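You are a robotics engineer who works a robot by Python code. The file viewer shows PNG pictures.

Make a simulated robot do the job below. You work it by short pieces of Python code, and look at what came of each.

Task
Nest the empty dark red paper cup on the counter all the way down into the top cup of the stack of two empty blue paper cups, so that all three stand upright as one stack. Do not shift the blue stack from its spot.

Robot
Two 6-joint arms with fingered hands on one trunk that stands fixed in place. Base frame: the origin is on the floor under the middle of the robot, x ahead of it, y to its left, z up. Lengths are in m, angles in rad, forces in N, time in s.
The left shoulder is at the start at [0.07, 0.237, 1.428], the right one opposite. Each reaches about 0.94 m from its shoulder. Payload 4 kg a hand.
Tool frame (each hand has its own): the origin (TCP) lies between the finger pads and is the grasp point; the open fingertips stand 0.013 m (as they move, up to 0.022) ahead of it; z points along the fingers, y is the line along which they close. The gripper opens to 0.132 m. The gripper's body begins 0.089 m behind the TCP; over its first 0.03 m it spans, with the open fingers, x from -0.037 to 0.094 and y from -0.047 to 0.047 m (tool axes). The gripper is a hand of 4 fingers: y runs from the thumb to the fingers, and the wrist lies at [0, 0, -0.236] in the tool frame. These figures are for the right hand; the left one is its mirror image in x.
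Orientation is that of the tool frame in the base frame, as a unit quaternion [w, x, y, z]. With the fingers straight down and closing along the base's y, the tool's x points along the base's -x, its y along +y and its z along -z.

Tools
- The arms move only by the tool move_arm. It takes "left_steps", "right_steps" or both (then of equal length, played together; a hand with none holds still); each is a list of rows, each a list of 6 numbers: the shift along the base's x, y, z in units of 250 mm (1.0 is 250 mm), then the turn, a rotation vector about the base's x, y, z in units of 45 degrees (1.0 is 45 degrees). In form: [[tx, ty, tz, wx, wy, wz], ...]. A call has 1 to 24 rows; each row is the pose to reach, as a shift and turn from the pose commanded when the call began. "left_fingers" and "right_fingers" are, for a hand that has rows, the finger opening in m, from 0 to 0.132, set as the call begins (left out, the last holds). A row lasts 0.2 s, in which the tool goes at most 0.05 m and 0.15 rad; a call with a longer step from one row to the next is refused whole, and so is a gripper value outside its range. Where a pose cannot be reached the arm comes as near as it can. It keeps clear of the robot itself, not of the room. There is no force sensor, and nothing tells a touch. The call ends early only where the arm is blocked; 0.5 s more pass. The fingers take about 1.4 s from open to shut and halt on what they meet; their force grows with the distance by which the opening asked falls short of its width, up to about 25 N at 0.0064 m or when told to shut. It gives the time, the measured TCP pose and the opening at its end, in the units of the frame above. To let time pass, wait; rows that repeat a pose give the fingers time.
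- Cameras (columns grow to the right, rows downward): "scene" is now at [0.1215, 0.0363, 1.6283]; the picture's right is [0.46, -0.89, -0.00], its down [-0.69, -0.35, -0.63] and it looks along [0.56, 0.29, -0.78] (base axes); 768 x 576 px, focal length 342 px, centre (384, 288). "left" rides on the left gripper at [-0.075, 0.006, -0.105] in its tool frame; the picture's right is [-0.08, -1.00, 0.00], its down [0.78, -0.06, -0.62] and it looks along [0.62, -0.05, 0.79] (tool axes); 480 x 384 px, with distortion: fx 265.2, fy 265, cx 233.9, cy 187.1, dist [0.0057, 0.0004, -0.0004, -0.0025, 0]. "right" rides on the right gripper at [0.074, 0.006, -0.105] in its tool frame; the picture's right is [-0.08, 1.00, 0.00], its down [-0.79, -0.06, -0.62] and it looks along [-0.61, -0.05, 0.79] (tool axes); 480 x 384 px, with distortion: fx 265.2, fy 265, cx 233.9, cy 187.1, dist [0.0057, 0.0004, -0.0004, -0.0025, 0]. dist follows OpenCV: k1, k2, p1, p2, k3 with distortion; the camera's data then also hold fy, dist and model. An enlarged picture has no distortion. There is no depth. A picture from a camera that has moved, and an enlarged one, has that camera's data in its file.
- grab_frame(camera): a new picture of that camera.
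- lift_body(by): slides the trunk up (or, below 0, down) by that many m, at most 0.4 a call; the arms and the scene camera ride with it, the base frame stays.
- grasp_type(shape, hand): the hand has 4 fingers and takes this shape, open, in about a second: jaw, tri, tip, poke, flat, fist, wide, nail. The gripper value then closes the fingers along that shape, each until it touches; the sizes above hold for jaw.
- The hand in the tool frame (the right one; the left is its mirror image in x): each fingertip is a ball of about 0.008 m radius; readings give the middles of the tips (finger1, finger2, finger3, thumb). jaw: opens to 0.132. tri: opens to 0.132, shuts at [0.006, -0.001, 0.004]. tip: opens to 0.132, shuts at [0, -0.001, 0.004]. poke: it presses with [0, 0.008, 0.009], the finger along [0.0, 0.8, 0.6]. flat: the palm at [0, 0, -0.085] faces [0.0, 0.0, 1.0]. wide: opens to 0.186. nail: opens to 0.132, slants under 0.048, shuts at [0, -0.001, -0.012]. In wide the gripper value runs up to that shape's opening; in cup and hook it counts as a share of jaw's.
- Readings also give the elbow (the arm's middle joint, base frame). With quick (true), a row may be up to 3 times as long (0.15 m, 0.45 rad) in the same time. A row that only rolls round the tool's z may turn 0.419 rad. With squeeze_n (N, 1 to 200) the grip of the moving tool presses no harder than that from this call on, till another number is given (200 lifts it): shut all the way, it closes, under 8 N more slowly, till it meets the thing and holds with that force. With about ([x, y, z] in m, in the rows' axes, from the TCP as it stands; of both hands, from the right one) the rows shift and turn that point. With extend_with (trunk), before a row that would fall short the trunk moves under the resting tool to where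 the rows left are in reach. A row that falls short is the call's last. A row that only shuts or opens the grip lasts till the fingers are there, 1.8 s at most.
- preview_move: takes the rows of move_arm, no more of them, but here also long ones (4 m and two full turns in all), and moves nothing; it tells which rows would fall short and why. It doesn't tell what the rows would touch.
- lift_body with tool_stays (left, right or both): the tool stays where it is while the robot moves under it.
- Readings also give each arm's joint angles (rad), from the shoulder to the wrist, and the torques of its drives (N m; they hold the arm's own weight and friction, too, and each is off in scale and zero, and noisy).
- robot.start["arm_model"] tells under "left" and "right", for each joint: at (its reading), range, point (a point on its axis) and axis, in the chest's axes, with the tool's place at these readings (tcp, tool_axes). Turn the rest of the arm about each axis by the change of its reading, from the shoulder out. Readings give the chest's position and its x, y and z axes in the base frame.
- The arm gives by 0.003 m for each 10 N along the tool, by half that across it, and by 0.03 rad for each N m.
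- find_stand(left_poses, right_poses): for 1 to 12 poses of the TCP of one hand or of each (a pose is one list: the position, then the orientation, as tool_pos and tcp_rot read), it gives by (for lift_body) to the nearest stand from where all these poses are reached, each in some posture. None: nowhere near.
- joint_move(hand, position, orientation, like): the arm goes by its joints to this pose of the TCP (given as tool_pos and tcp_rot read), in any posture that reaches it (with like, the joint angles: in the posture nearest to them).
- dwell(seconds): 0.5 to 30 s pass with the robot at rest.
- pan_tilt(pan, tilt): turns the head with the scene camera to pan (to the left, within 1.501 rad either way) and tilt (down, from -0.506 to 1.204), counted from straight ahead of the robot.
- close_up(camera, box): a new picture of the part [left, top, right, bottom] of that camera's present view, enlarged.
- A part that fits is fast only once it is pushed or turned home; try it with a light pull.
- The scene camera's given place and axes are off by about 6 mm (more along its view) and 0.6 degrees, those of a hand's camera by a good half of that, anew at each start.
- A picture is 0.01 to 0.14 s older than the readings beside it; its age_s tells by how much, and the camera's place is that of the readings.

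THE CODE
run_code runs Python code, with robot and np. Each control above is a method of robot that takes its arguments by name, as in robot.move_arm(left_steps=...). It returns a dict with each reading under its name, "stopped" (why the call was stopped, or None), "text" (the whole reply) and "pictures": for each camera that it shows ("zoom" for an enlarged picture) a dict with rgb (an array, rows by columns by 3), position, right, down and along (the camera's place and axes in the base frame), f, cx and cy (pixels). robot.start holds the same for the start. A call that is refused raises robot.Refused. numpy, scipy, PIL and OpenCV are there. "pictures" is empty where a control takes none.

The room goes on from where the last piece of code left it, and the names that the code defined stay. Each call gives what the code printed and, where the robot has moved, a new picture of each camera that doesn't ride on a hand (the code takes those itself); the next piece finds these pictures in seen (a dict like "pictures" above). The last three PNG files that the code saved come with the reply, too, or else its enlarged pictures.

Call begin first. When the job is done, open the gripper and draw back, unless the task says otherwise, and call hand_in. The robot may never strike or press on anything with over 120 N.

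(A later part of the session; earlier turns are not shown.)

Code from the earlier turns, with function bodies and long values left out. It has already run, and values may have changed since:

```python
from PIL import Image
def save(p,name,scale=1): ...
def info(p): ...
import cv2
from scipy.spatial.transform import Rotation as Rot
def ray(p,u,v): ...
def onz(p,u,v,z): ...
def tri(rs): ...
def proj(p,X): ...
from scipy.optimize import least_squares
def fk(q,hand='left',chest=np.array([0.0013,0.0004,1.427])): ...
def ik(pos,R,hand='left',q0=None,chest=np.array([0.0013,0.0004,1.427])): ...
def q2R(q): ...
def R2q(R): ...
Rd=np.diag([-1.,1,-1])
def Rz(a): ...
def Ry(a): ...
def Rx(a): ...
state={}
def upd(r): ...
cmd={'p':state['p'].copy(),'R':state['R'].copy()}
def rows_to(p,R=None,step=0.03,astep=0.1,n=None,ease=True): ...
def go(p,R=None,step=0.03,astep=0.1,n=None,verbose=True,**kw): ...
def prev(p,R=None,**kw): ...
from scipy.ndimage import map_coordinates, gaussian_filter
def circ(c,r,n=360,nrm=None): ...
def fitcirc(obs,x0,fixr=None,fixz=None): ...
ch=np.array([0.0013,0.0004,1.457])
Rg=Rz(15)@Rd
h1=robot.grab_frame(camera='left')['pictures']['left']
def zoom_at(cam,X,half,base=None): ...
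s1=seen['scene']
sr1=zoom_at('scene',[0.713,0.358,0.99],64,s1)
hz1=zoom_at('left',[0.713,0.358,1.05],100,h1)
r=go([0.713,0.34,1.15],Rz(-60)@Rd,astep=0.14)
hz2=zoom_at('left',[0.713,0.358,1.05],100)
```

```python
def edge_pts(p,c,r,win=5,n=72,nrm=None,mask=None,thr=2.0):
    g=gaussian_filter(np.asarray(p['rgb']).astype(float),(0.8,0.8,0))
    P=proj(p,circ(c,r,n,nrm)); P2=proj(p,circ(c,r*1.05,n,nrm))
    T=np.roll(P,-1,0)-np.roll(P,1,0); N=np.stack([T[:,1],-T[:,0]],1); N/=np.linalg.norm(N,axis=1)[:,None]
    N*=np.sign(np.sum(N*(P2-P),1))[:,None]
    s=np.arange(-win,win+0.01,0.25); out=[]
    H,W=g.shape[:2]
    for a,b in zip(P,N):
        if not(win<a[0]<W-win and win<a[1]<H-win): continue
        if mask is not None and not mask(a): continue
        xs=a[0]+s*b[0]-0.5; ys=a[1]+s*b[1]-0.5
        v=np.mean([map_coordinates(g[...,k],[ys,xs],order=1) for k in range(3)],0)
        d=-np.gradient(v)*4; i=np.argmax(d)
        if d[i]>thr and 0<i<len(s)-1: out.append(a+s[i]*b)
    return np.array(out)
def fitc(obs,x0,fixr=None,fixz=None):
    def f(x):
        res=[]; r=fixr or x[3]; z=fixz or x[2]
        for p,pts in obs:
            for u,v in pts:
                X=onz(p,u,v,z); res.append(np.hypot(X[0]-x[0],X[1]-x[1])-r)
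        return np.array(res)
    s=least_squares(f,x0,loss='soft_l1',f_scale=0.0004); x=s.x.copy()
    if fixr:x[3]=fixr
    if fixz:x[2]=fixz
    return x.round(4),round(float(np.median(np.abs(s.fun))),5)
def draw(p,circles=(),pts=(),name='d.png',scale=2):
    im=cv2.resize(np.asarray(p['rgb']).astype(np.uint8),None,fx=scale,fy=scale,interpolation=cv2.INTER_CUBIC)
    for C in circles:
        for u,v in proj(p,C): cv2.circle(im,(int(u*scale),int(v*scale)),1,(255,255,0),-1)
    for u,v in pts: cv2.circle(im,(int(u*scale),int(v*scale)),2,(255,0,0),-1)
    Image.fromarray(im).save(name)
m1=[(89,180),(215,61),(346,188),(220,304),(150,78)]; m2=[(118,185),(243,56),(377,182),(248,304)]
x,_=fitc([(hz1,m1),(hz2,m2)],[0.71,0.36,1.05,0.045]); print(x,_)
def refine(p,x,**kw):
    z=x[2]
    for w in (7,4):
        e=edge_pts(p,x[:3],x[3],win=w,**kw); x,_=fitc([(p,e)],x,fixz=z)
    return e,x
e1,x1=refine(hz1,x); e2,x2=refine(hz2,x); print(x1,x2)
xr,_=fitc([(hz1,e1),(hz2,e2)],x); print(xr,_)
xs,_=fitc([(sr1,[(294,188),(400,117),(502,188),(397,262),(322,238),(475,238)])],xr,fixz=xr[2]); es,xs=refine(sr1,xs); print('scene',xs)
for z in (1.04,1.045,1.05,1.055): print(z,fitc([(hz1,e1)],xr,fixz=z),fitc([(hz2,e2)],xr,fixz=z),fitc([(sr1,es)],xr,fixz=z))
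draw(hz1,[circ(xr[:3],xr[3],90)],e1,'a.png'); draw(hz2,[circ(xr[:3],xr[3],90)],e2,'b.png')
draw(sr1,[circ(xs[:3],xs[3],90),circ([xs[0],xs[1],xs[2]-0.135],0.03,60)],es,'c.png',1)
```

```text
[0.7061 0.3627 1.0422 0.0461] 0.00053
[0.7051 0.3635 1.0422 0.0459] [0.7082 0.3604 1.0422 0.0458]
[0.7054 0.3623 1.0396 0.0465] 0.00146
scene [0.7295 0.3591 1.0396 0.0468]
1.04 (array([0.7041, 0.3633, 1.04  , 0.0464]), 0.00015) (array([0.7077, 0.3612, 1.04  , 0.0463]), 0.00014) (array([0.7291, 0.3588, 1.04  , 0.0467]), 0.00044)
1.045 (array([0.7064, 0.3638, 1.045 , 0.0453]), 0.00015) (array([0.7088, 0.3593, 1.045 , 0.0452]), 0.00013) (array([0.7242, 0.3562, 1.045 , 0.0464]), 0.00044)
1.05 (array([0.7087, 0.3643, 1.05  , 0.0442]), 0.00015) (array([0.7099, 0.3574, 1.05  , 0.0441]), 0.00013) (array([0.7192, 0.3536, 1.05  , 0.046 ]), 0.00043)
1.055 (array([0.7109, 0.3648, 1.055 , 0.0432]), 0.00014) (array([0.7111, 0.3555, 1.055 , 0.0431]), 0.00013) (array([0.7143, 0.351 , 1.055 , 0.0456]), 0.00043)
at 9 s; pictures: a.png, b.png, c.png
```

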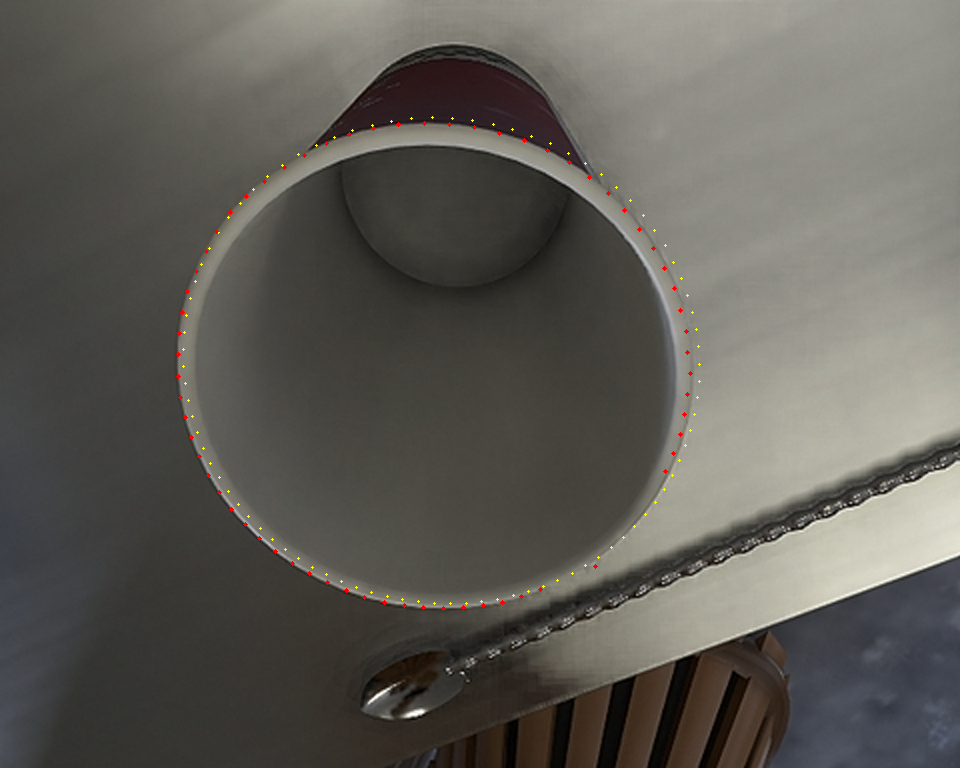

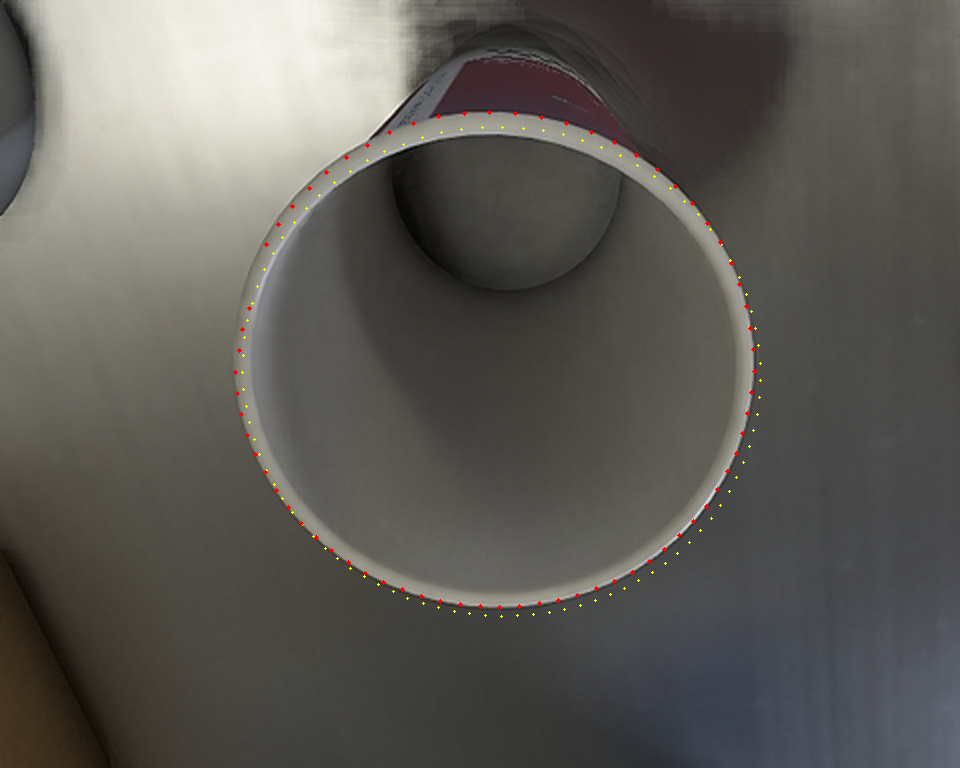

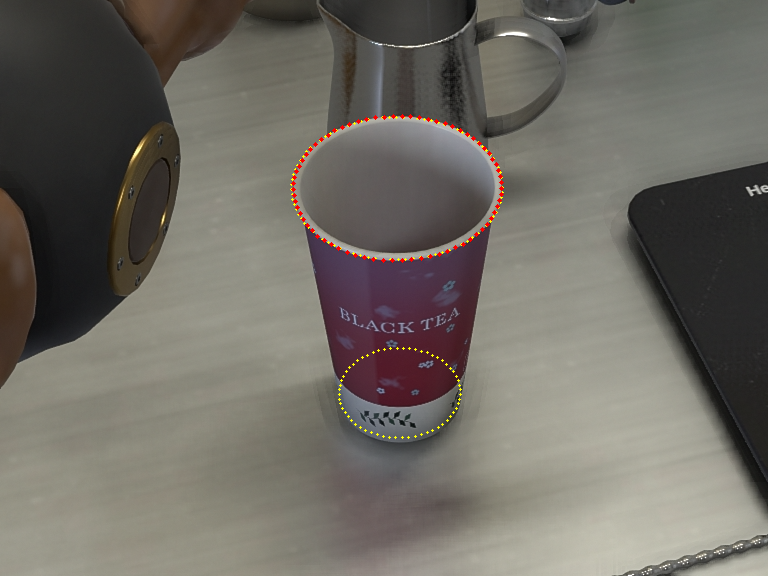

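```python
views=[]
def pose_from_cam(p):
    return None
def addview(X,half,tag):
    z=zoom_at('left',X,half); views.append(dict(p=z,tp=state['p'].copy(),tR=state['R'].copy(),tag=tag)); return z
views.append(dict(p=hz1,tp=np.array([0.7303,0.3598,1.1504]),tag='red')); views.append(dict(p=hz2,tp=state['p'].copy(),tag='red'))
r=go([0.715,0.37,1.15],Rz(70)@Rd,astep=0.14)
hz3=addview([0.708,0.361,1.045],100,'red'); save(hz3,'a.png')
r=go([0.712,0.362,1.095],Rz(15)@Rd,astep=0.14)
hz4=addview([0.708,0.361,1.045],130,'red'); save(hz4,'b.png')
h4=robot.grab_frame(camera='left')['pictures']['left']; save(h4,'c.png',2)
```

```text
pos [0.7142 0.3714 1.1511] err [-0.0008  0.0014  0.0011] roterr [0.    0.003 0.006] w 0.132 q [ 1.035  0.225  0.     0.866  0.12  -1.911  2.646] chest [ 3.0000e-04 -4.0000e-04  1.4559e+00]
pos [0.7122 0.3631 1.0969] err [0.0002 0.0011 0.0019] roterr [0.004 0.001 0.005] w 0.132 q [ 0.969  0.208  0.     0.836  0.117 -1.812  1.693] chest [ 4.0000e-04 -6.0000e-04  1.4559e+00]
at 14 s; pictures: scene, a.png, b.png, c.png
```

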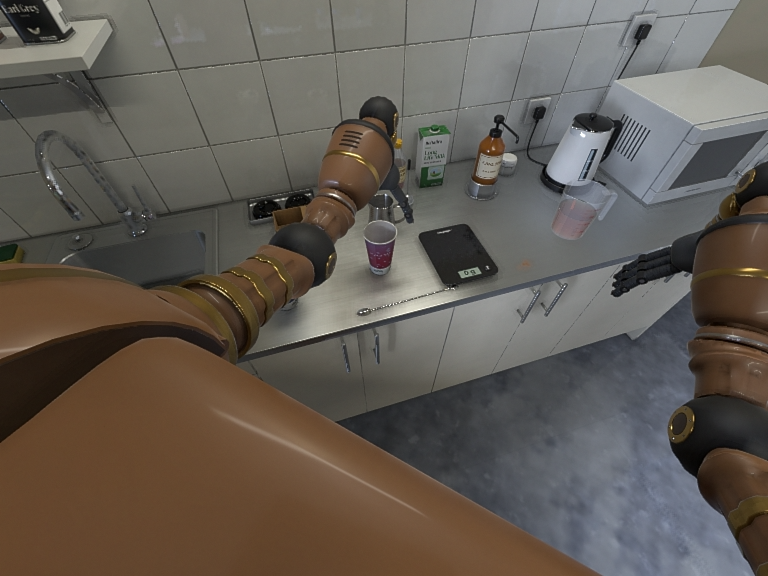

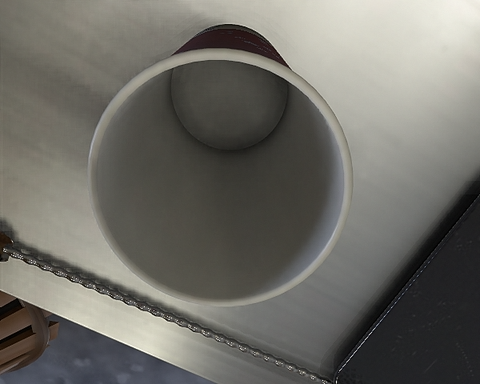

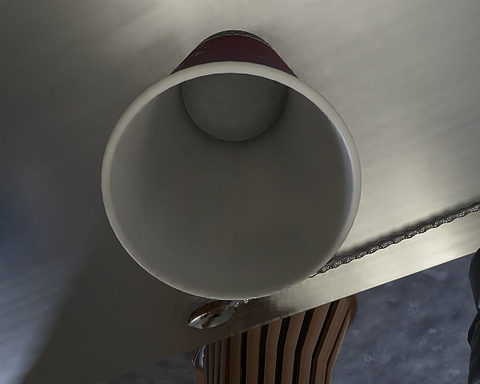

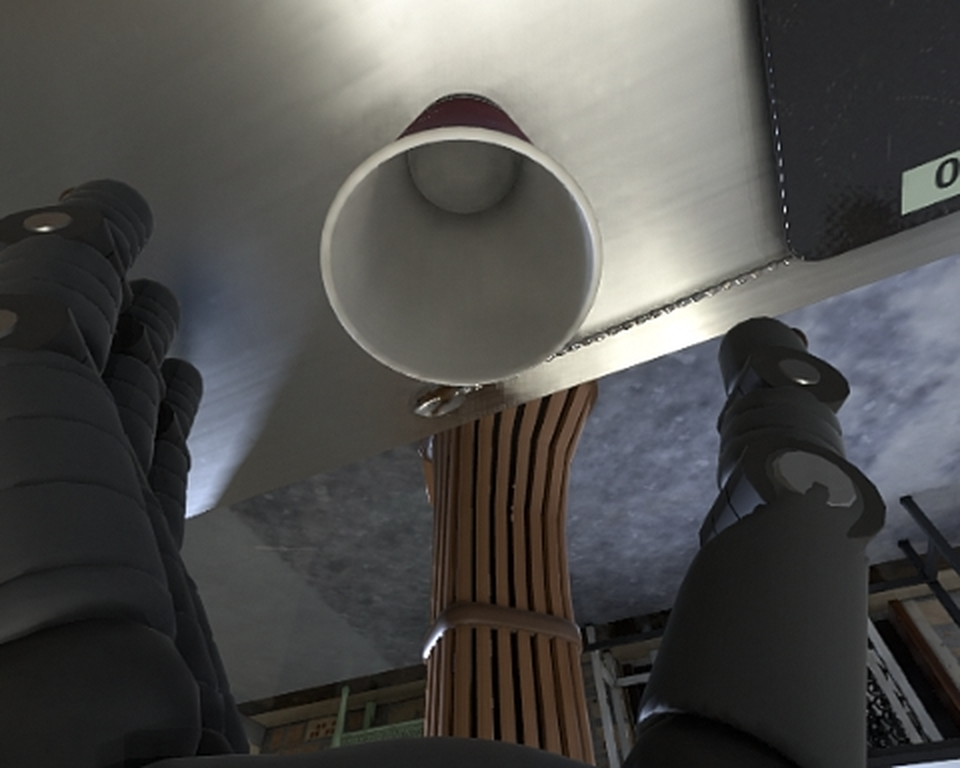

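```python
go([0.712,0.362,1.15],Rg)
Rl=Ry(-14)@Rg
prev([0.61,0.44,1.15],Rl)
r=go([0.61,0.44,1.15],Rl)
prev([0.505,0.53,1.14],Rg)
r=go([0.505,0.53,1.14],Rg)
hb1=addview([0.495,0.53,1.06],120,'blue'); save(hb1,'a.png',2)
h5=robot.grab_frame(camera='left')['pictures']['left']; save(h5,'b.png',2)
sb2=zoom_at('scene',[0.495,0.52,1.0],64); save(sb2,'c.png')
```

```text
pos [0.7114 0.3661 1.1503] err [-0.0006  0.0041  0.0003] roterr [ 0.006 -0.001  0.005] w 0.132 q [ 1.016  0.218  0.     0.906  0.117 -1.927  1.693] chest [ 2.0000e-04 -7.0000e-04  1.4558e+00]
every row is in reach
left fingertips at the last pose, as now bent (base frame): [[0.614, 0.519, 1.147], [0.592, 0.513, 1.142], [0.571, 0.507, 1.136], [0.63, 0.368, 1.152]]
pos [0.6087 0.4423 1.1503] err [-0.0013  0.0023  0.0003] roterr [-0.001  0.002  0.007] w 0.1321 q [ 0.541  0.583  0.     1.616  0.592 -1.908  1.866] chest [ 6.0000e-04 -9.0000e-04  1.4559e+00]
every row is in reach
left fingertips at the last pose, as now bent (base frame): [[0.508, 0.609, 1.136], [0.485, 0.603, 1.136], [0.463, 0.597, 1.136], [0.525, 0.458, 1.137]]
pos [0.5062 0.5318 1.1411] err [0.0012 0.0018 0.0011] roterr [ 0.003 -0.004  0.005] w 0.1321 q [ 0.387  0.897  0.     1.607  0.906 -1.979  1.869] chest [ 5.0000e-04 -7.0000e-04  1.4559e+00]
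at 20 s; pictures: scene, a.png, b.png, c.png
```

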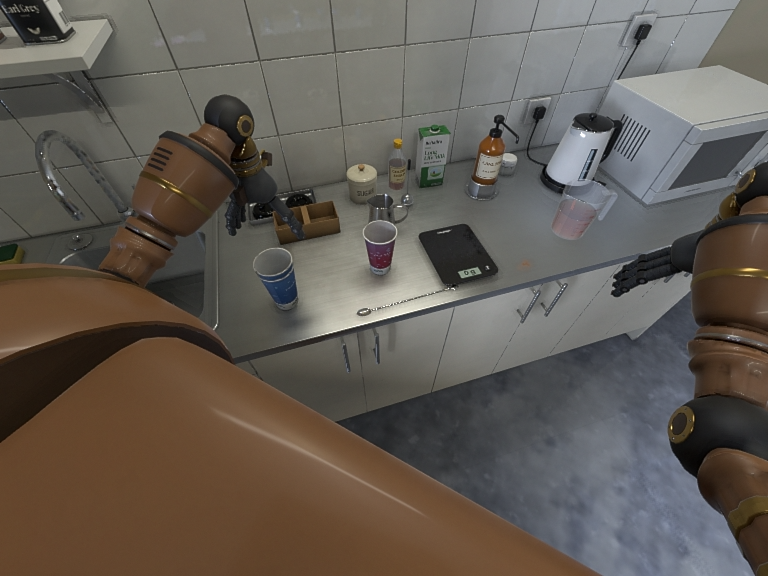

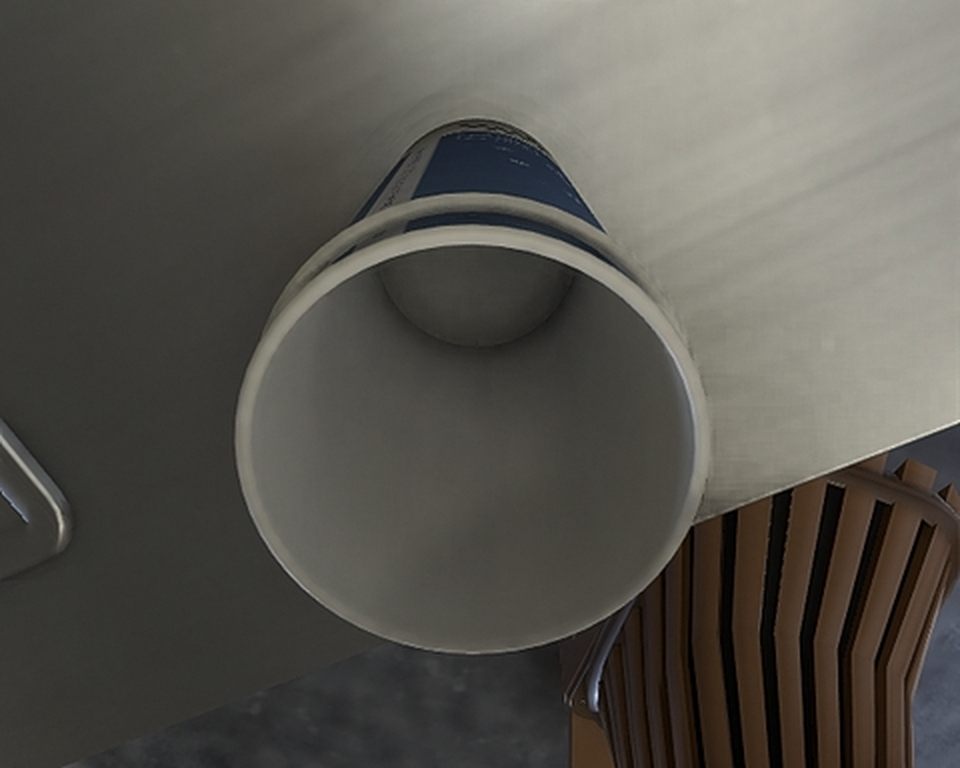

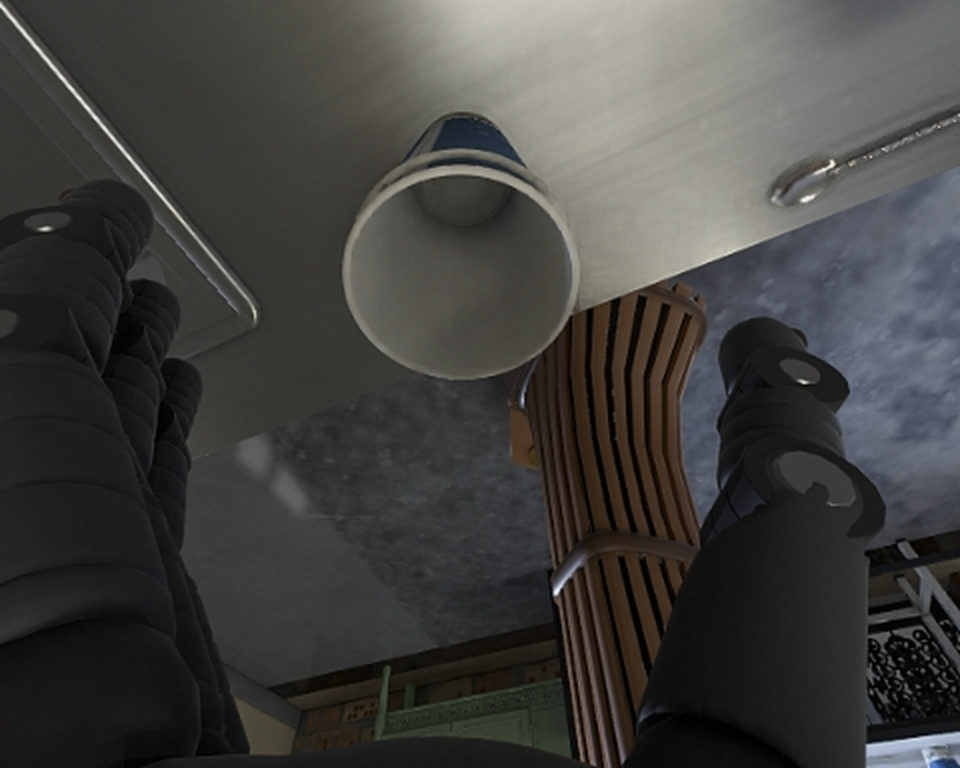

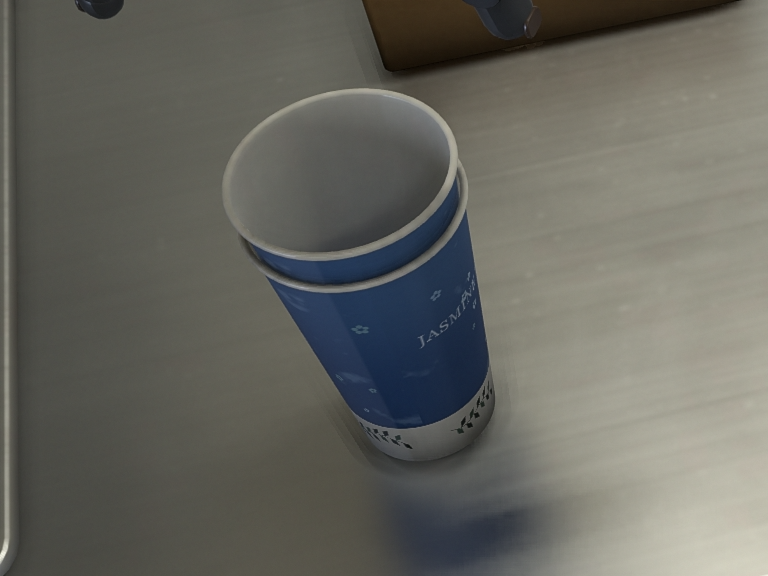

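```python
s2=seen['scene']
sr2=zoom_at('scene',[0.713,0.358,0.99],64,s2)
r=go([0.49,0.515,1.135],Rz(-70)@Rd,astep=0.14)
hb2=addview([0.492,0.53,1.06],120,'blue')
r=go([0.495,0.53,1.105],Rg,astep=0.14)
hb3=addview([0.492,0.53,1.06],130,'blue')
def refine2(p,x,wins=(12,7,4),**kw):
    z=x[2]
    for w in wins:
        e=edge_pts(p,x[:3],x[3],win=w,**kw); x,_=fitc([(p,e)],x,fixz=z)
    return e,x
mb=[(236/2,440/2),(470/2,225/2),(711/2,445/2),(472/2,655/2)]
xb,_=fitc([(hb1,mb)],[0.49,0.53,1.06,0.045],fixr=0.0455); print(xb)
for v in views:
    x0=np.array([0.708,0.361,1.045,0.0453]) if v['tag']=='red' else xb
    v['e'],v['x']=refine2(v['p'],x0,wins=(8,5,3)); print(v['tag'],v['x'],len(v['e']))
def montage(vs,name,circs=None):
    ims=[]
    for i,v in enumerate(vs):
        draw(v['p'],[circ(v['x'][:3],v['x'][3],90)] if circs is None else circs[i],v['e'],'t.jpg',1.5); ims.append(np.array(Image.open('t.jpg')))
    if len(ims)%2: ims.append(ims[0]*0)
    Image.fromarray(np.vstack([np.hstack(ims[i:i+2]) for i in range(0,len(ims),2)])).save(name)
montage(views[:4],'a.png'); montage(views[4:],'b.png')
```

```text
pos [0.4893 0.5166 1.1355] err [-0.0007  0.0016  0.0005] roterr [0.001 0.002 0.002] w 0.1321 q [ 0.312  0.932  0.     1.695  0.969 -1.957  0.457] chest [ 2.0000e-04 -5.0000e-04  1.4559e+00]
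pos [0.4963 0.5322 1.1063] err [0.0013 0.0022 0.0013] roterr [-0.004  0.001  0.007] w 0.1321 q [ 0.295  0.909  0.     1.616  0.925 -1.894  1.878] chest [ 5.0000e-04 -4.0000e-04  1.4559e+00]
[0.48   0.5255 1.0648 0.0455]
red [0.7064 0.3638 1.045  0.0453] 66
red [0.7088 0.3593 1.045  0.0452] 69
red [0.7014 0.3622 1.045  0.0453] 54
red [0.704  0.3627 1.045  0.0455] 67
blue [0.48   0.5257 1.0648 0.0454] 72
blue [0.4843 0.5199 1.0648 0.0454] 71
blue [0.481  0.5235 1.0648 0.0455] 72
at 25 s; pictures: scene, a.png, b.png
```

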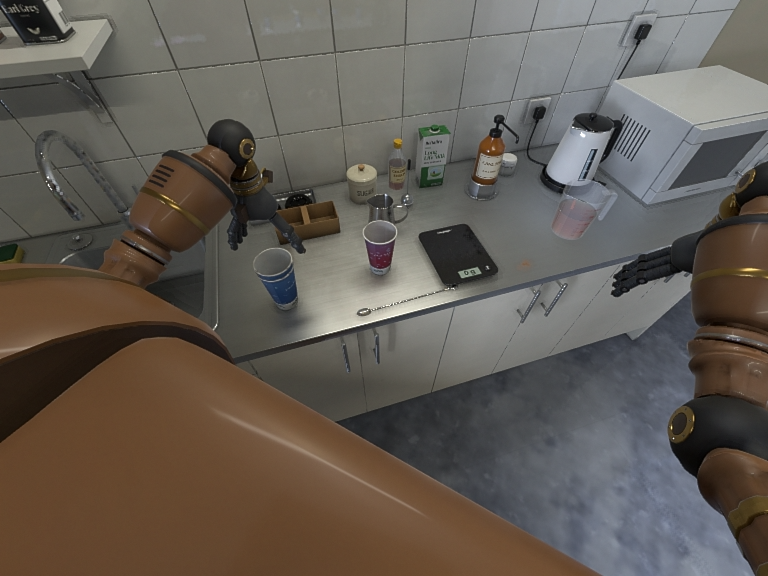

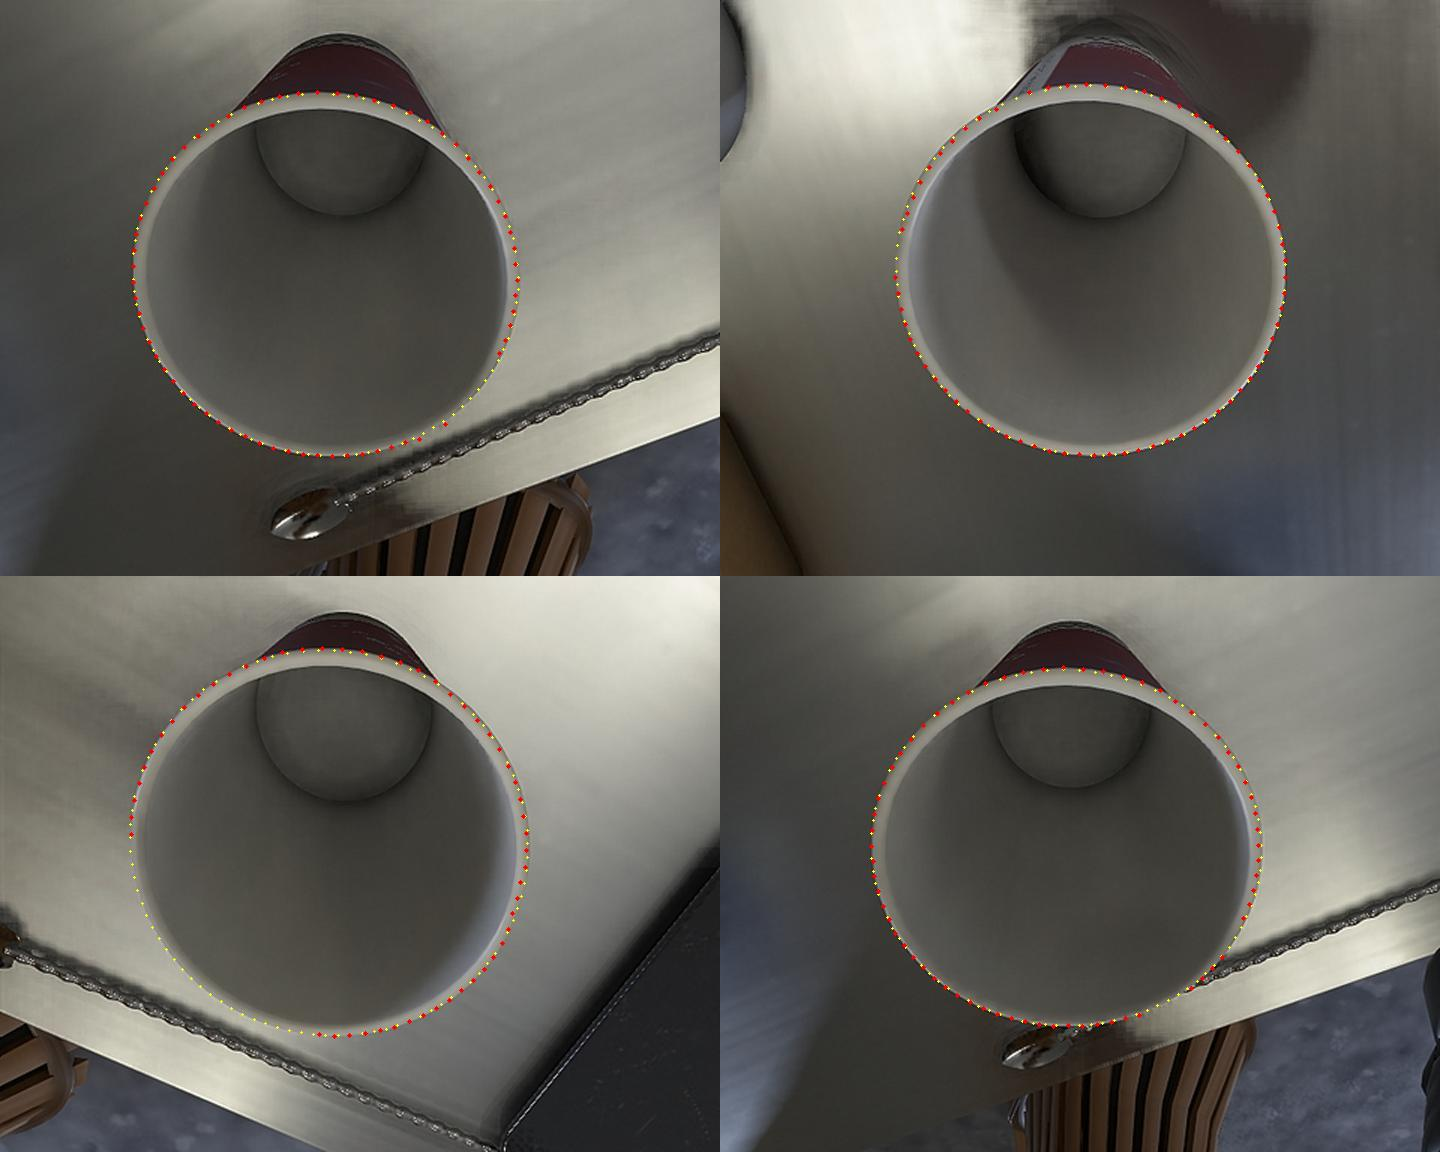

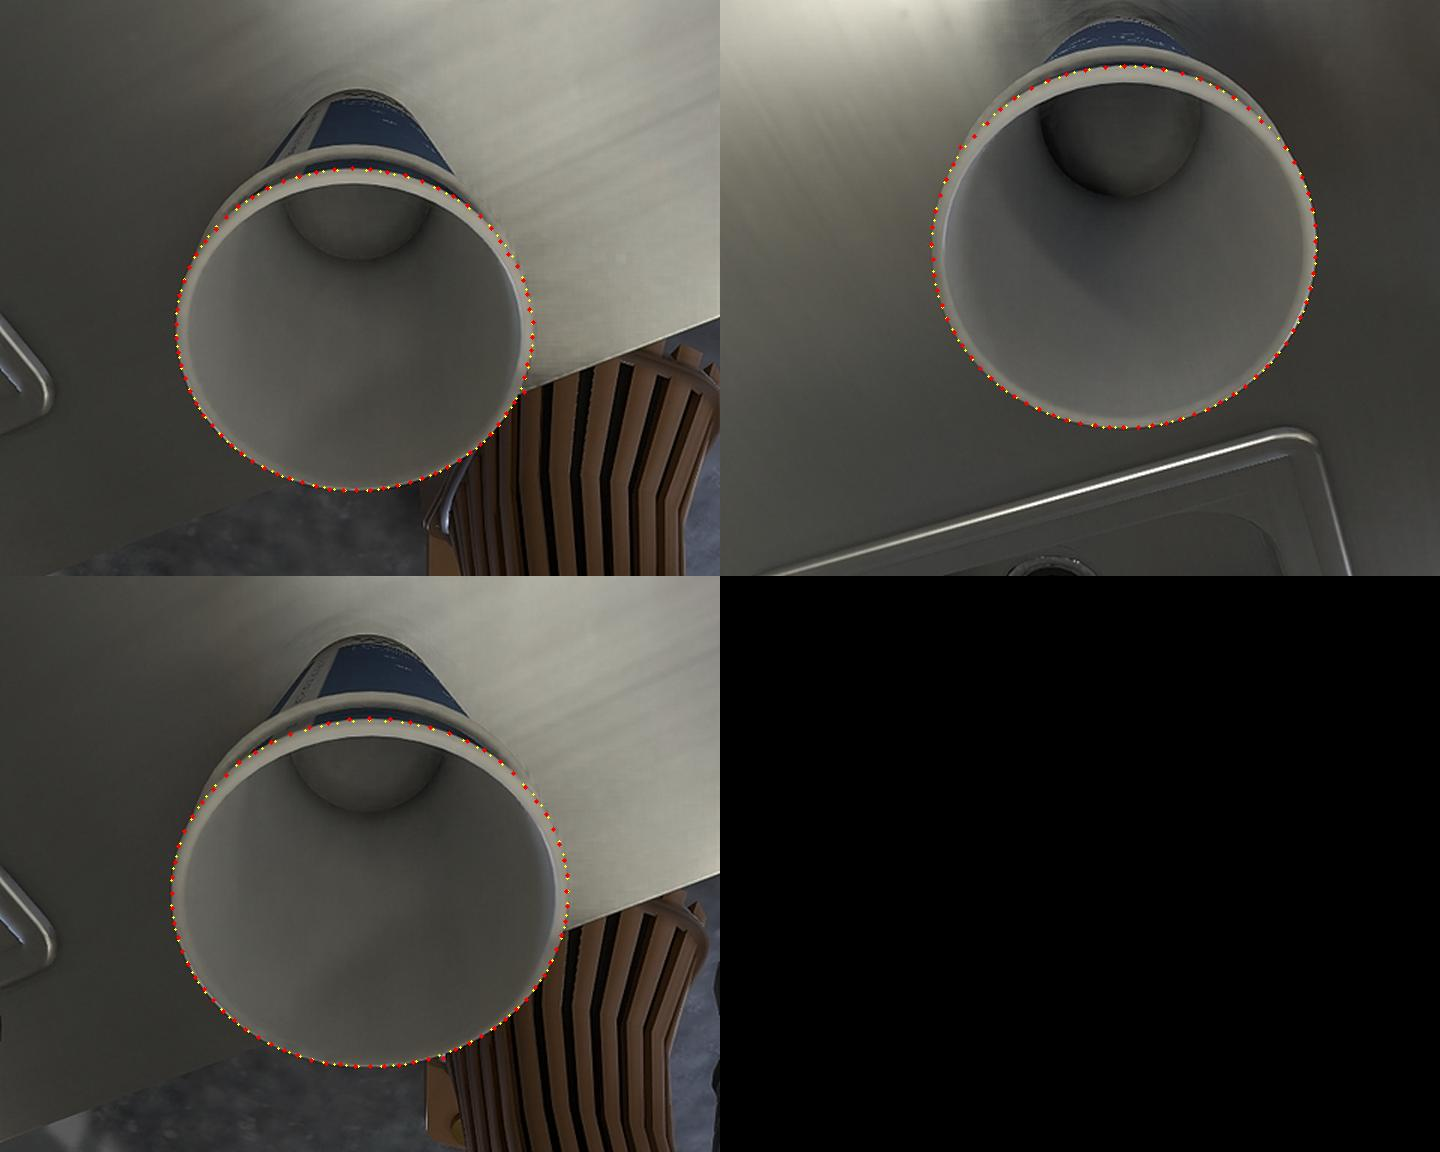

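```python
def corr(p,d):
    C=np.stack([p['right'],p['down'],p['along']],1)
    q=dict(p); q['position']=np.array(p['position'])+C@d[:3]
    C2=C@Rot.from_rotvec(d[3:6]).as_matrix()
    q['right'],q['down'],q['along']=C2[:,0],C2[:,1],C2[:,2]; return q
def onzv(p,e,z):
    e=np.asarray(e,float); d=np.outer((e[:,0]-p['cx'])/p['f'],p['right'])+np.outer((e[:,1]-p['cy'])/p['f'],p['down'])+np.array(p['along'])
    o=np.array(p['position']); return o+d*((z-o[2])/d[:,2])[:,None]
def fb(x):
    res=[x[7:10]/0.0035,x[10:13]/0.006]
    for i,v in enumerate(views):
        c=x[0:3] if v['tag']=='red' else x[3:6]
        dn=x[13+6*i:19+6*i]; res+= [dn[:3]/0.0006,dn[3:]/0.002]
        X=onzv(corr(corr(v['p'],x[7:13]),dn),v['e'],c[2])
        rr=(np.hypot(X[:,0]-c[0],X[:,1]-c[1])-x[6])/0.0006
        res.append(rr)
    return np.concatenate(res)
x0=np.r_[0.706,0.361,1.045,0.481,0.523,1.065,0.0453,np.zeros(6+6*len(views))]
s=least_squares(fb,x0,x_scale=0.001,loss='soft_l1'); X=s.x
cov=np.linalg.inv(s.jac.T@s.jac)
print(X[:13].round(4)); print(np.sqrt(np.diag(cov))[:13].round(4)); print(X[13:].reshape(-1,6).round(4))
RED=X[0:3].copy();BLUE=X[3:6].copy();RR=X[6];DH=X[7:13].copy()
# fingertip check
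h=corr(h4,DH); 
h6=robot.grab_frame(camera='left')['pictures']['left']
tips=np.array(state['r']['left_fingertips'])@state['R'].T+state['p']
print(proj(h6,tips)*2,proj(corr(h6,DH),tips)*2)
# scene: blue rims
xs,_=fitc([(sb2,[(222,190),(360,88),(458,160),(320,261),(260,122),(420,228)])],[0.49,0.52,1.06,0.045],fixr=RR); es,xs=refine2(sb2,xs,wins=(4,3)); xsb,_=fitc([(sb2,es)],xs,fixr=RR); print('scene blue',xsb,_)
xs,_=fitc([(sr1,[(294,188),(400,117),(502,188),(397,262),(322,238),(475,238)])],xr,fixr=RR); print('scene red',xs)
draw(sb2,[circ(xsb[:3],RR,90),circ(xsb[:3]-[0,0,0.018],RR,90),circ(xsb[:3]-[0,0,0.153],0.03,60)],[],'a.png',2)
```

```text
[ 7.0440e-01  3.5910e-01  1.0463e+00  4.7980e-01  5.2040e-01  1.0664e+00
  4.4900e-02  3.2000e-03  4.5000e-03  2.5000e-03  1.0700e-02  2.3000e-03
 -5.0000e-04]
[0.0005 0.0005 0.0065 0.0006 0.0006 0.0062 0.0007 0.0009 0.0036 0.0042
 0.0036 0.0046 0.0053]
[[-0.      0.0009  0.0008 -0.0008  0.     -0.0001]
 [-0.0001  0.0002 -0.0001 -0.0004  0.0001  0.0002]
 [ 0.      0.      0.0002  0.0002 -0.     -0.0001]
 [ 0.     -0.001  -0.0005  0.0026 -0.0002 -0.0001]
 [ 0.0009 -0.     -0.0002 -0.      0.0014  0.0002]
 [ 0.0002  0.      0.     -0.0003  0.0002  0.    ]
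 [-0.0008 -0.0001  0.      0.0002 -0.0013 -0.0003]]
[[121.56096804 214.92870356]
 [154.02013945 307.37866506]
 [175.27780574 382.621587  ]
 [761.27719011 350.32925443]] [[ 97.90169485 195.71642373]
 [132.97396909 292.5433008 ]
 [156.10576975 371.14515572]
 [752.11576483 337.68666891]]
scene blue [0.4871 0.5108 1.0808 0.0449] 0.00032
scene red [0.7046 0.3453 1.0648 0.0449]
at 25 s; pictures: a.png
```

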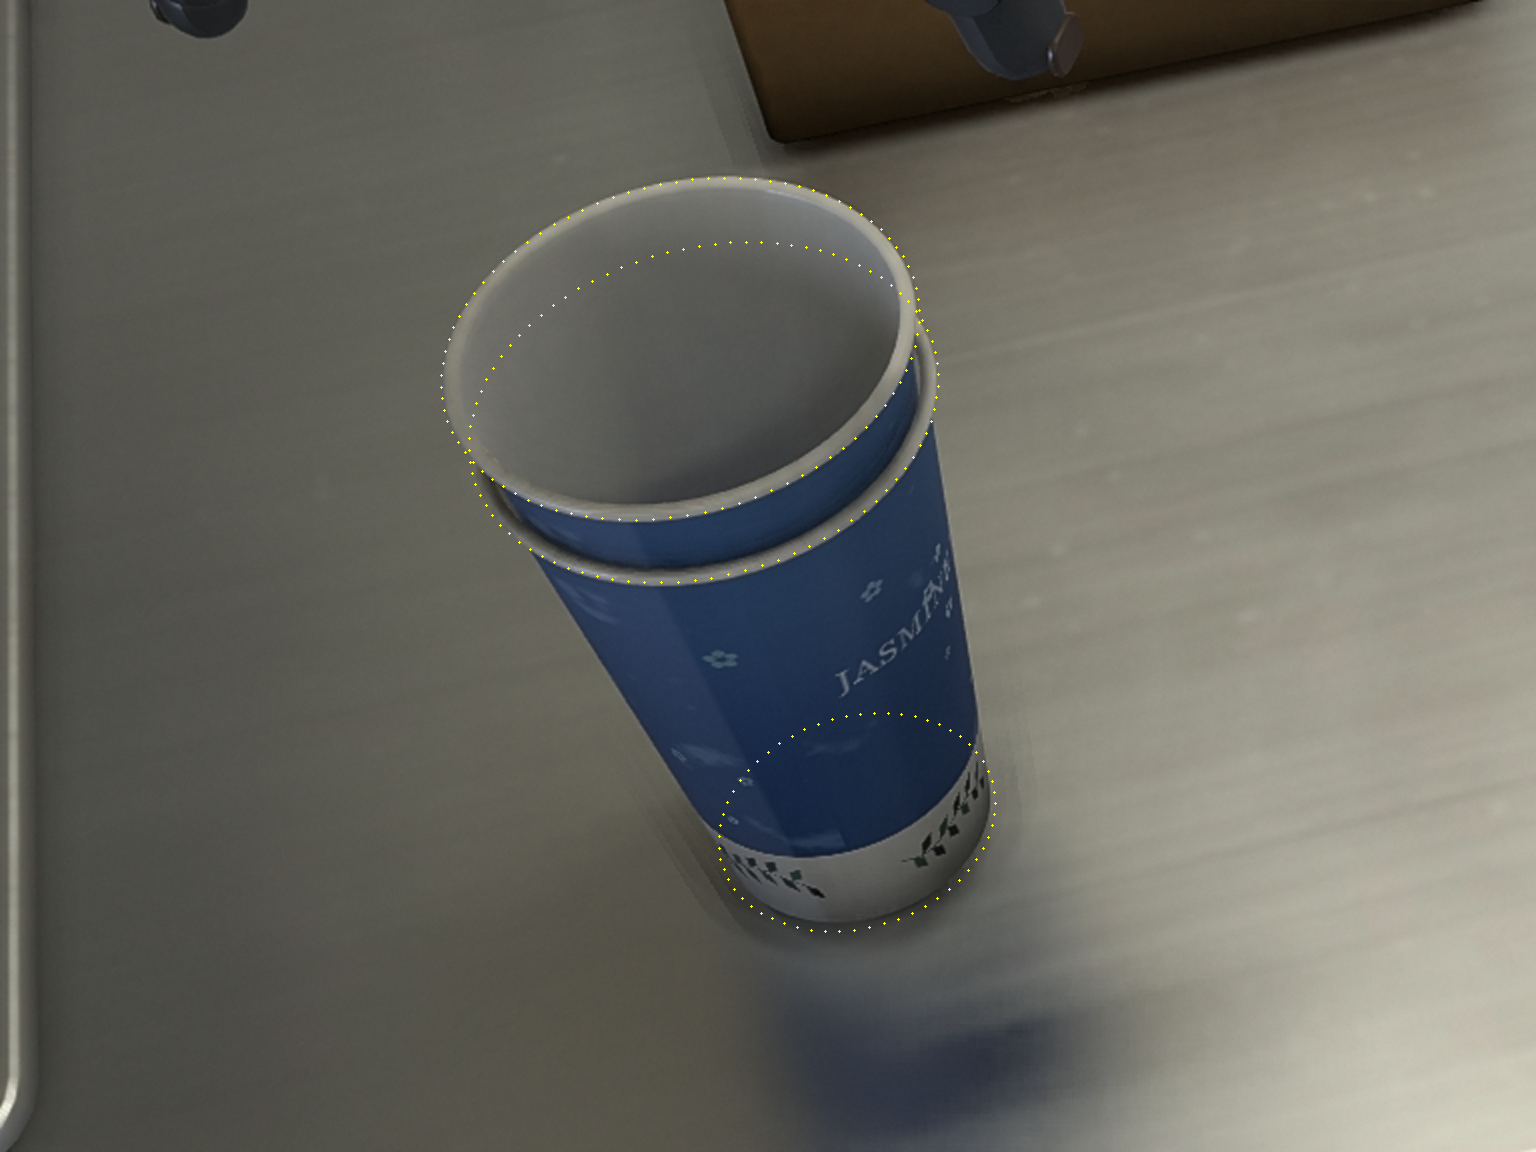

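```python
def sil(p,c,r,n=40):
    o=np.array(p['position']); d=c-o; L=np.linalg.norm(d); d=d/L
    a=np.cross(d,[0.3,0.5,0.8]);a/=np.linalg.norm(a);b=np.cross(d,a)
    t=np.linspace(0,2*np.pi,n,endpoint=False)
    return c-d*r*r/L+r*np.sqrt(1-r*r/L/L)*(np.outer(np.cos(t),a)+np.outer(np.sin(t),b))
zf=robot.close_up(camera='left',box=[0,75,175,215])['pictures']['zoom']
zt=robot.close_up(camera='left',box=[335,140,435,220])['pictures']['zoom']
def bright(p,g=0.55):
    q=dict(p); q['rgb']=(255*(np.asarray(p['rgb'])/255.)**g).astype(np.uint8); return q
draw(bright(zf),[sil(zf,t,0.008) for t in tips[:3]],[],'a.png',2)
draw(bright(zt),[sil(zt,tips[3],0.008)],[],'b.png',2)
zs=zoom_at('scene',state['p'],64); 
draw(bright(zs),[sil(zs,t,0.008) for t in tips],[],'c.png',1.5)
```

```text
at 25 s; pictures: a.png, b.png, c.png
```

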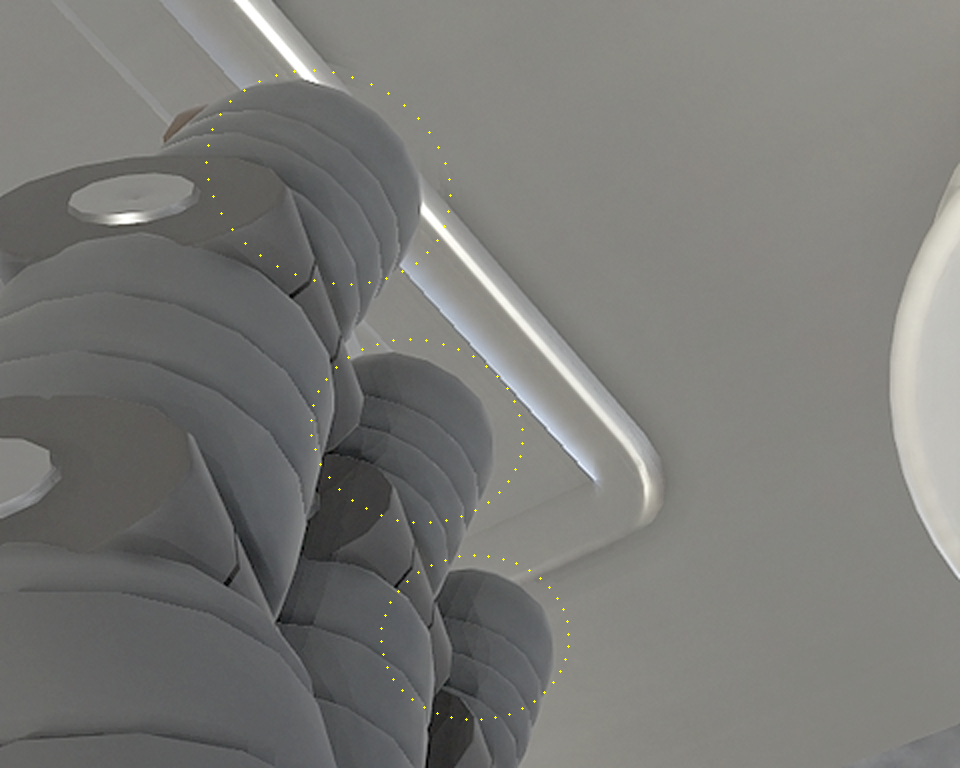

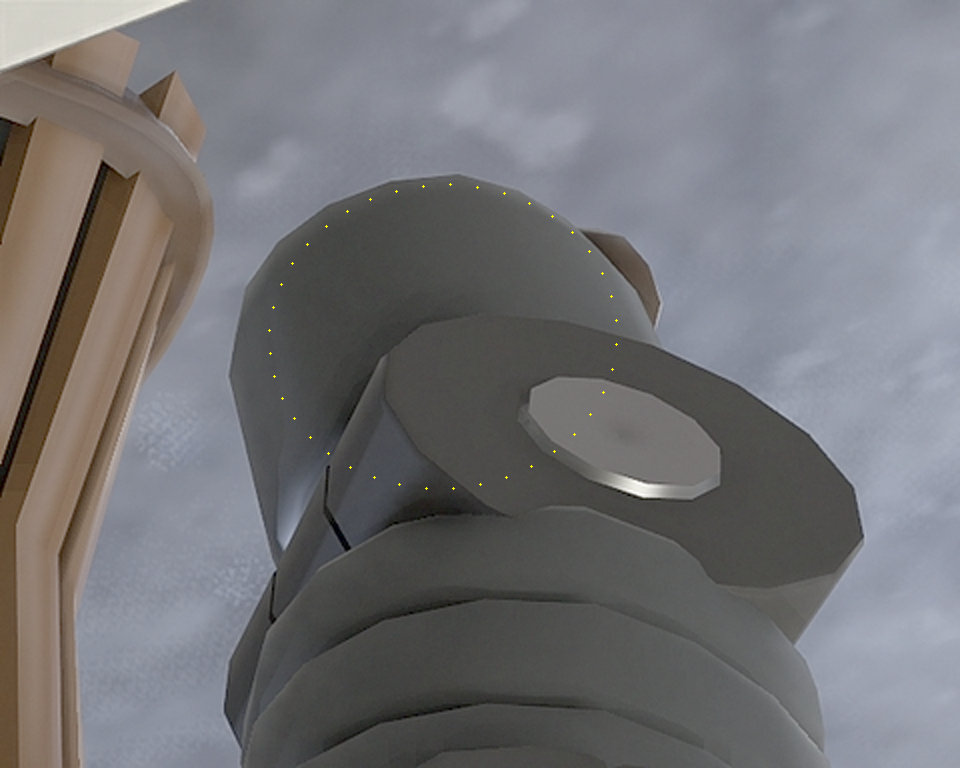

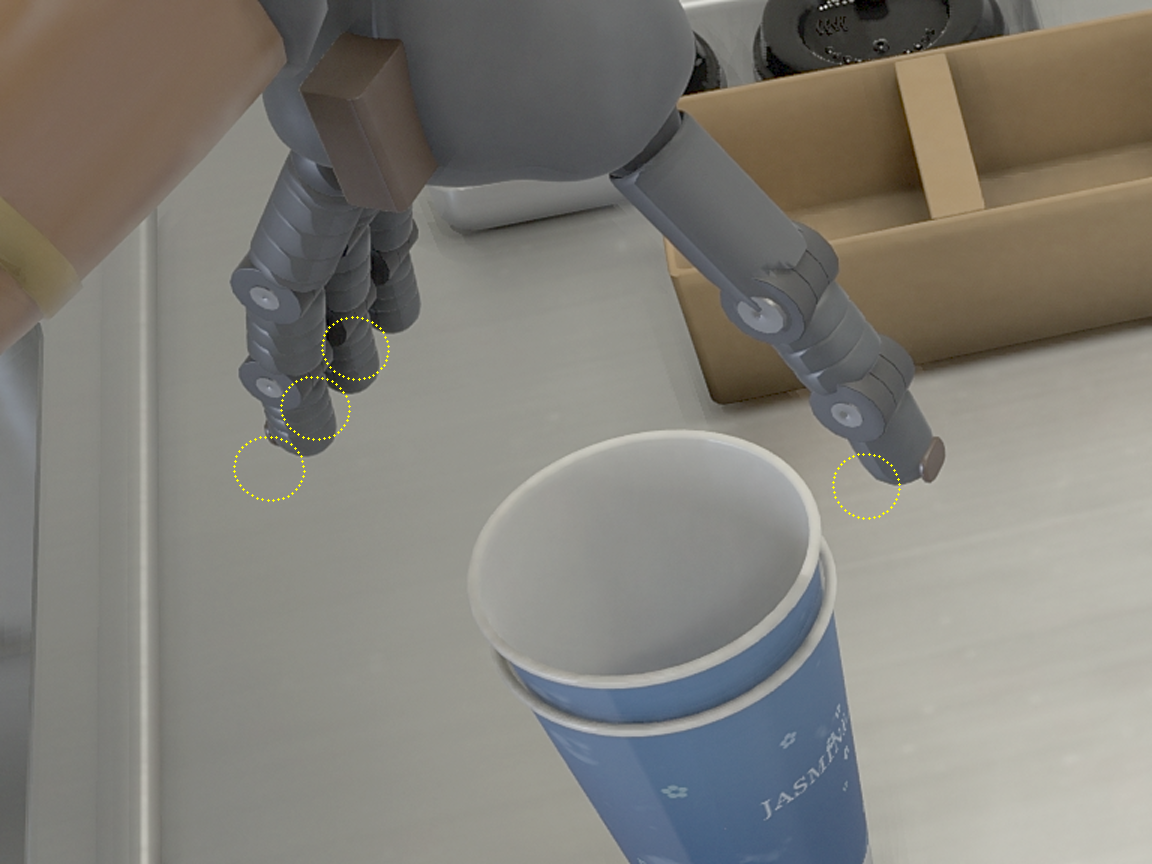

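```python
tipobs=[(zf,tips[0],(305/2,183/2)),(zf,tips[1],(392/2,440/2)),(zf,tips[2],(463/2,648/2)),(zt,tips[3],(425/2,345/2))]
stip=[(388,300),(347,361),(303,423),(897,450)]
xs,_=fitc([(sr1,[(294,188),(400,117),(502,188),(397,262),(322,238),(475,238)])],xr,fixr=RR); esr,_=refine2(sr1,xs,wins=(4,3))
nv=len(views)
def fb2(x):
    res=[fb(x[:13+6*nv])]; ds=x[13+6*nv:]
    res+=[ds[:3]/np.array([0.006,0.006,0.012]),ds[3:]/0.011]
    for p,t,uv in tipobs:
        o,d=ray(corr(p,x[7:13]),*uv); res.append(np.cross(t-o,d)/0.0008)
    for t,uv in zip(tips,stip):
        o,d=ray(corr(zs,ds),uv[0]/1.5,uv[1]/1.5); res.append(np.cross(t-o,d)/0.0015)
    for p,e,c in ((sb2,es,x[3:6]),(sr1,esr,x[0:3])):
        Y=onzv(corr(p,ds),e,c[2]); res.append((np.hypot(Y[:,0]-c[0],Y[:,1]-c[1])-x[6]-0.0002)/0.002)
    res.append([(x[5]-x[2]-0.0185)/0.001])
    return np.concatenate(res)
s=least_squares(fb2,np.r_[X,np.zeros(6)],x_scale=0.001,loss='soft_l1'); X2=s.x
cov=np.linalg.inv(s.jac.T@s.jac); np.set_printoptions(suppress=True,linewidth=150)
print(X2[:13].round(4)); print(np.sqrt(np.diag(cov))[:13].round(4)); print(X2[-6:].round(4)); print(X2[13:-6].reshape(-1,6).round(4))
RED=X2[0:3].copy();BLUE=X2[3:6].copy();RR=X2[6];DH=X2[7:13].copy();DS=X2[-6:].copy()
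```

```text
[0.7053 0.3602 1.0446 0.4812 0.5214 1.0644 0.045  0.0021 0.0012 0.0024 0.0066 0.0005 0.0052]
[0.0006 0.0006 0.0011 0.0005 0.0007 0.0009 0.0002 0.0009 0.0008 0.0009 0.0034 0.0044 0.0053]
[ 0.0007 -0.0002  0.0084 -0.0101 -0.0126 -0.0124]
[[ 0.0003  0.0014  0.0007 -0.0009  0.0007  0.    ]
 [-0.0002  0.0016  0.0005 -0.0018  0.      0.0002]
 [ 0.0013  0.0004  0.     -0.0003  0.0016  0.0003]
 [ 0.0004 -0.0005 -0.0005  0.0021  0.0004 -0.    ]
 [ 0.0017 -0.     -0.0002  0.0002  0.0015  0.0001]
 [-0.0002  0.0013  0.0009 -0.0018 -0.0006 -0.0002]
 [-0.0002 -0.      0.0001  0.0004 -0.0007 -0.0003]]
at 25 s; pictures: none, as the robot has not moved
```

```python
go([0.50,0.525,1.14],Rg)
go([0.61,0.44,1.15],Rl)
go([0.705,0.359,1.13],Rg)
r=go([0.705,0.3585,1.075],Rg,step=0.02,left_fingers=0.112)
r=go(cmd['p'],n=2)
print(r['left_fingertips'])
def hand_rim(x0,half=170,wins=(10,6,3),**kw):
    z=corr(zoom_at('left',x0[:3],half),DH)
    e,x=refine2(z,np.array(x0,float),wins=wins,**kw)
    x,m=fitc([(z,e)],x,fixr=RR); return z,e,x,m
z,e,x,m=hand_rim([*RED,RR],half=150); print(x,m,'in tool',(state['R'].T@(x[:3]-state['p'])).round(4))
draw(z,[circ(x[:3],RR,90)],e,'a.png')
h=robot.grab_frame(camera='left')['pictures']['left']; save(h,'b.png',2)
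```

```text
pos [0.5003 0.5256 1.1423] err [0.0003 0.0006 0.0023] roterr [-0.002  0.002  0.003] w 0.1321 q [ 0.368  0.908  0.     1.635  0.93  -1.979  1.892] chest [ 0.0002 -0.0007  1.4559]
pos [0.6108 0.4414 1.1506] err [0.0008 0.0014 0.0006] roterr [ 0.    -0.006  0.003] w 0.1321 q [ 0.545  0.579  0.     1.618  0.588 -1.904  1.864] chest [0.0004 0.0005 1.4538]
pos [0.7065 0.359  1.1308] err [0.0015 0.     0.0008] roterr [ 0.004 -0.001  0.003] w 0.1321 q [ 0.967  0.211  0.     0.942  0.124 -1.913  1.702] chest [ 0.0018 -0.0007  1.4542]
pos [0.7057 0.3593 1.0764] err [0.0007 0.0008 0.0014] roterr [ 0.004 -0.001  0.003] w 0.113 q [ 0.923  0.204  0.     0.862  0.122 -1.791  1.698] chest [ 0.0004 -0.0008  1.4542]
pos [0.7055 0.3608 1.0764] err [0.0005 0.0023 0.0014] roterr [ 0.004 -0.003  0.005] w 0.1086 q [ 0.922  0.206  0.     0.866  0.122 -1.791  1.698] chest [ 0.0004 -0.0007  1.4542]
[[-0.0235, 0.0634, 0.0048], [0.0003, 0.0646, 0.0046], [0.023, 0.0637, 0.0048], [0.0001, -0.0658, 0.0027]]
[0.7134 0.3699 1.055  0.045 ] 0.00072 in tool [-0.0099  0.0066  0.0215]
at 32 s; pictures: scene, a.png, b.png
```

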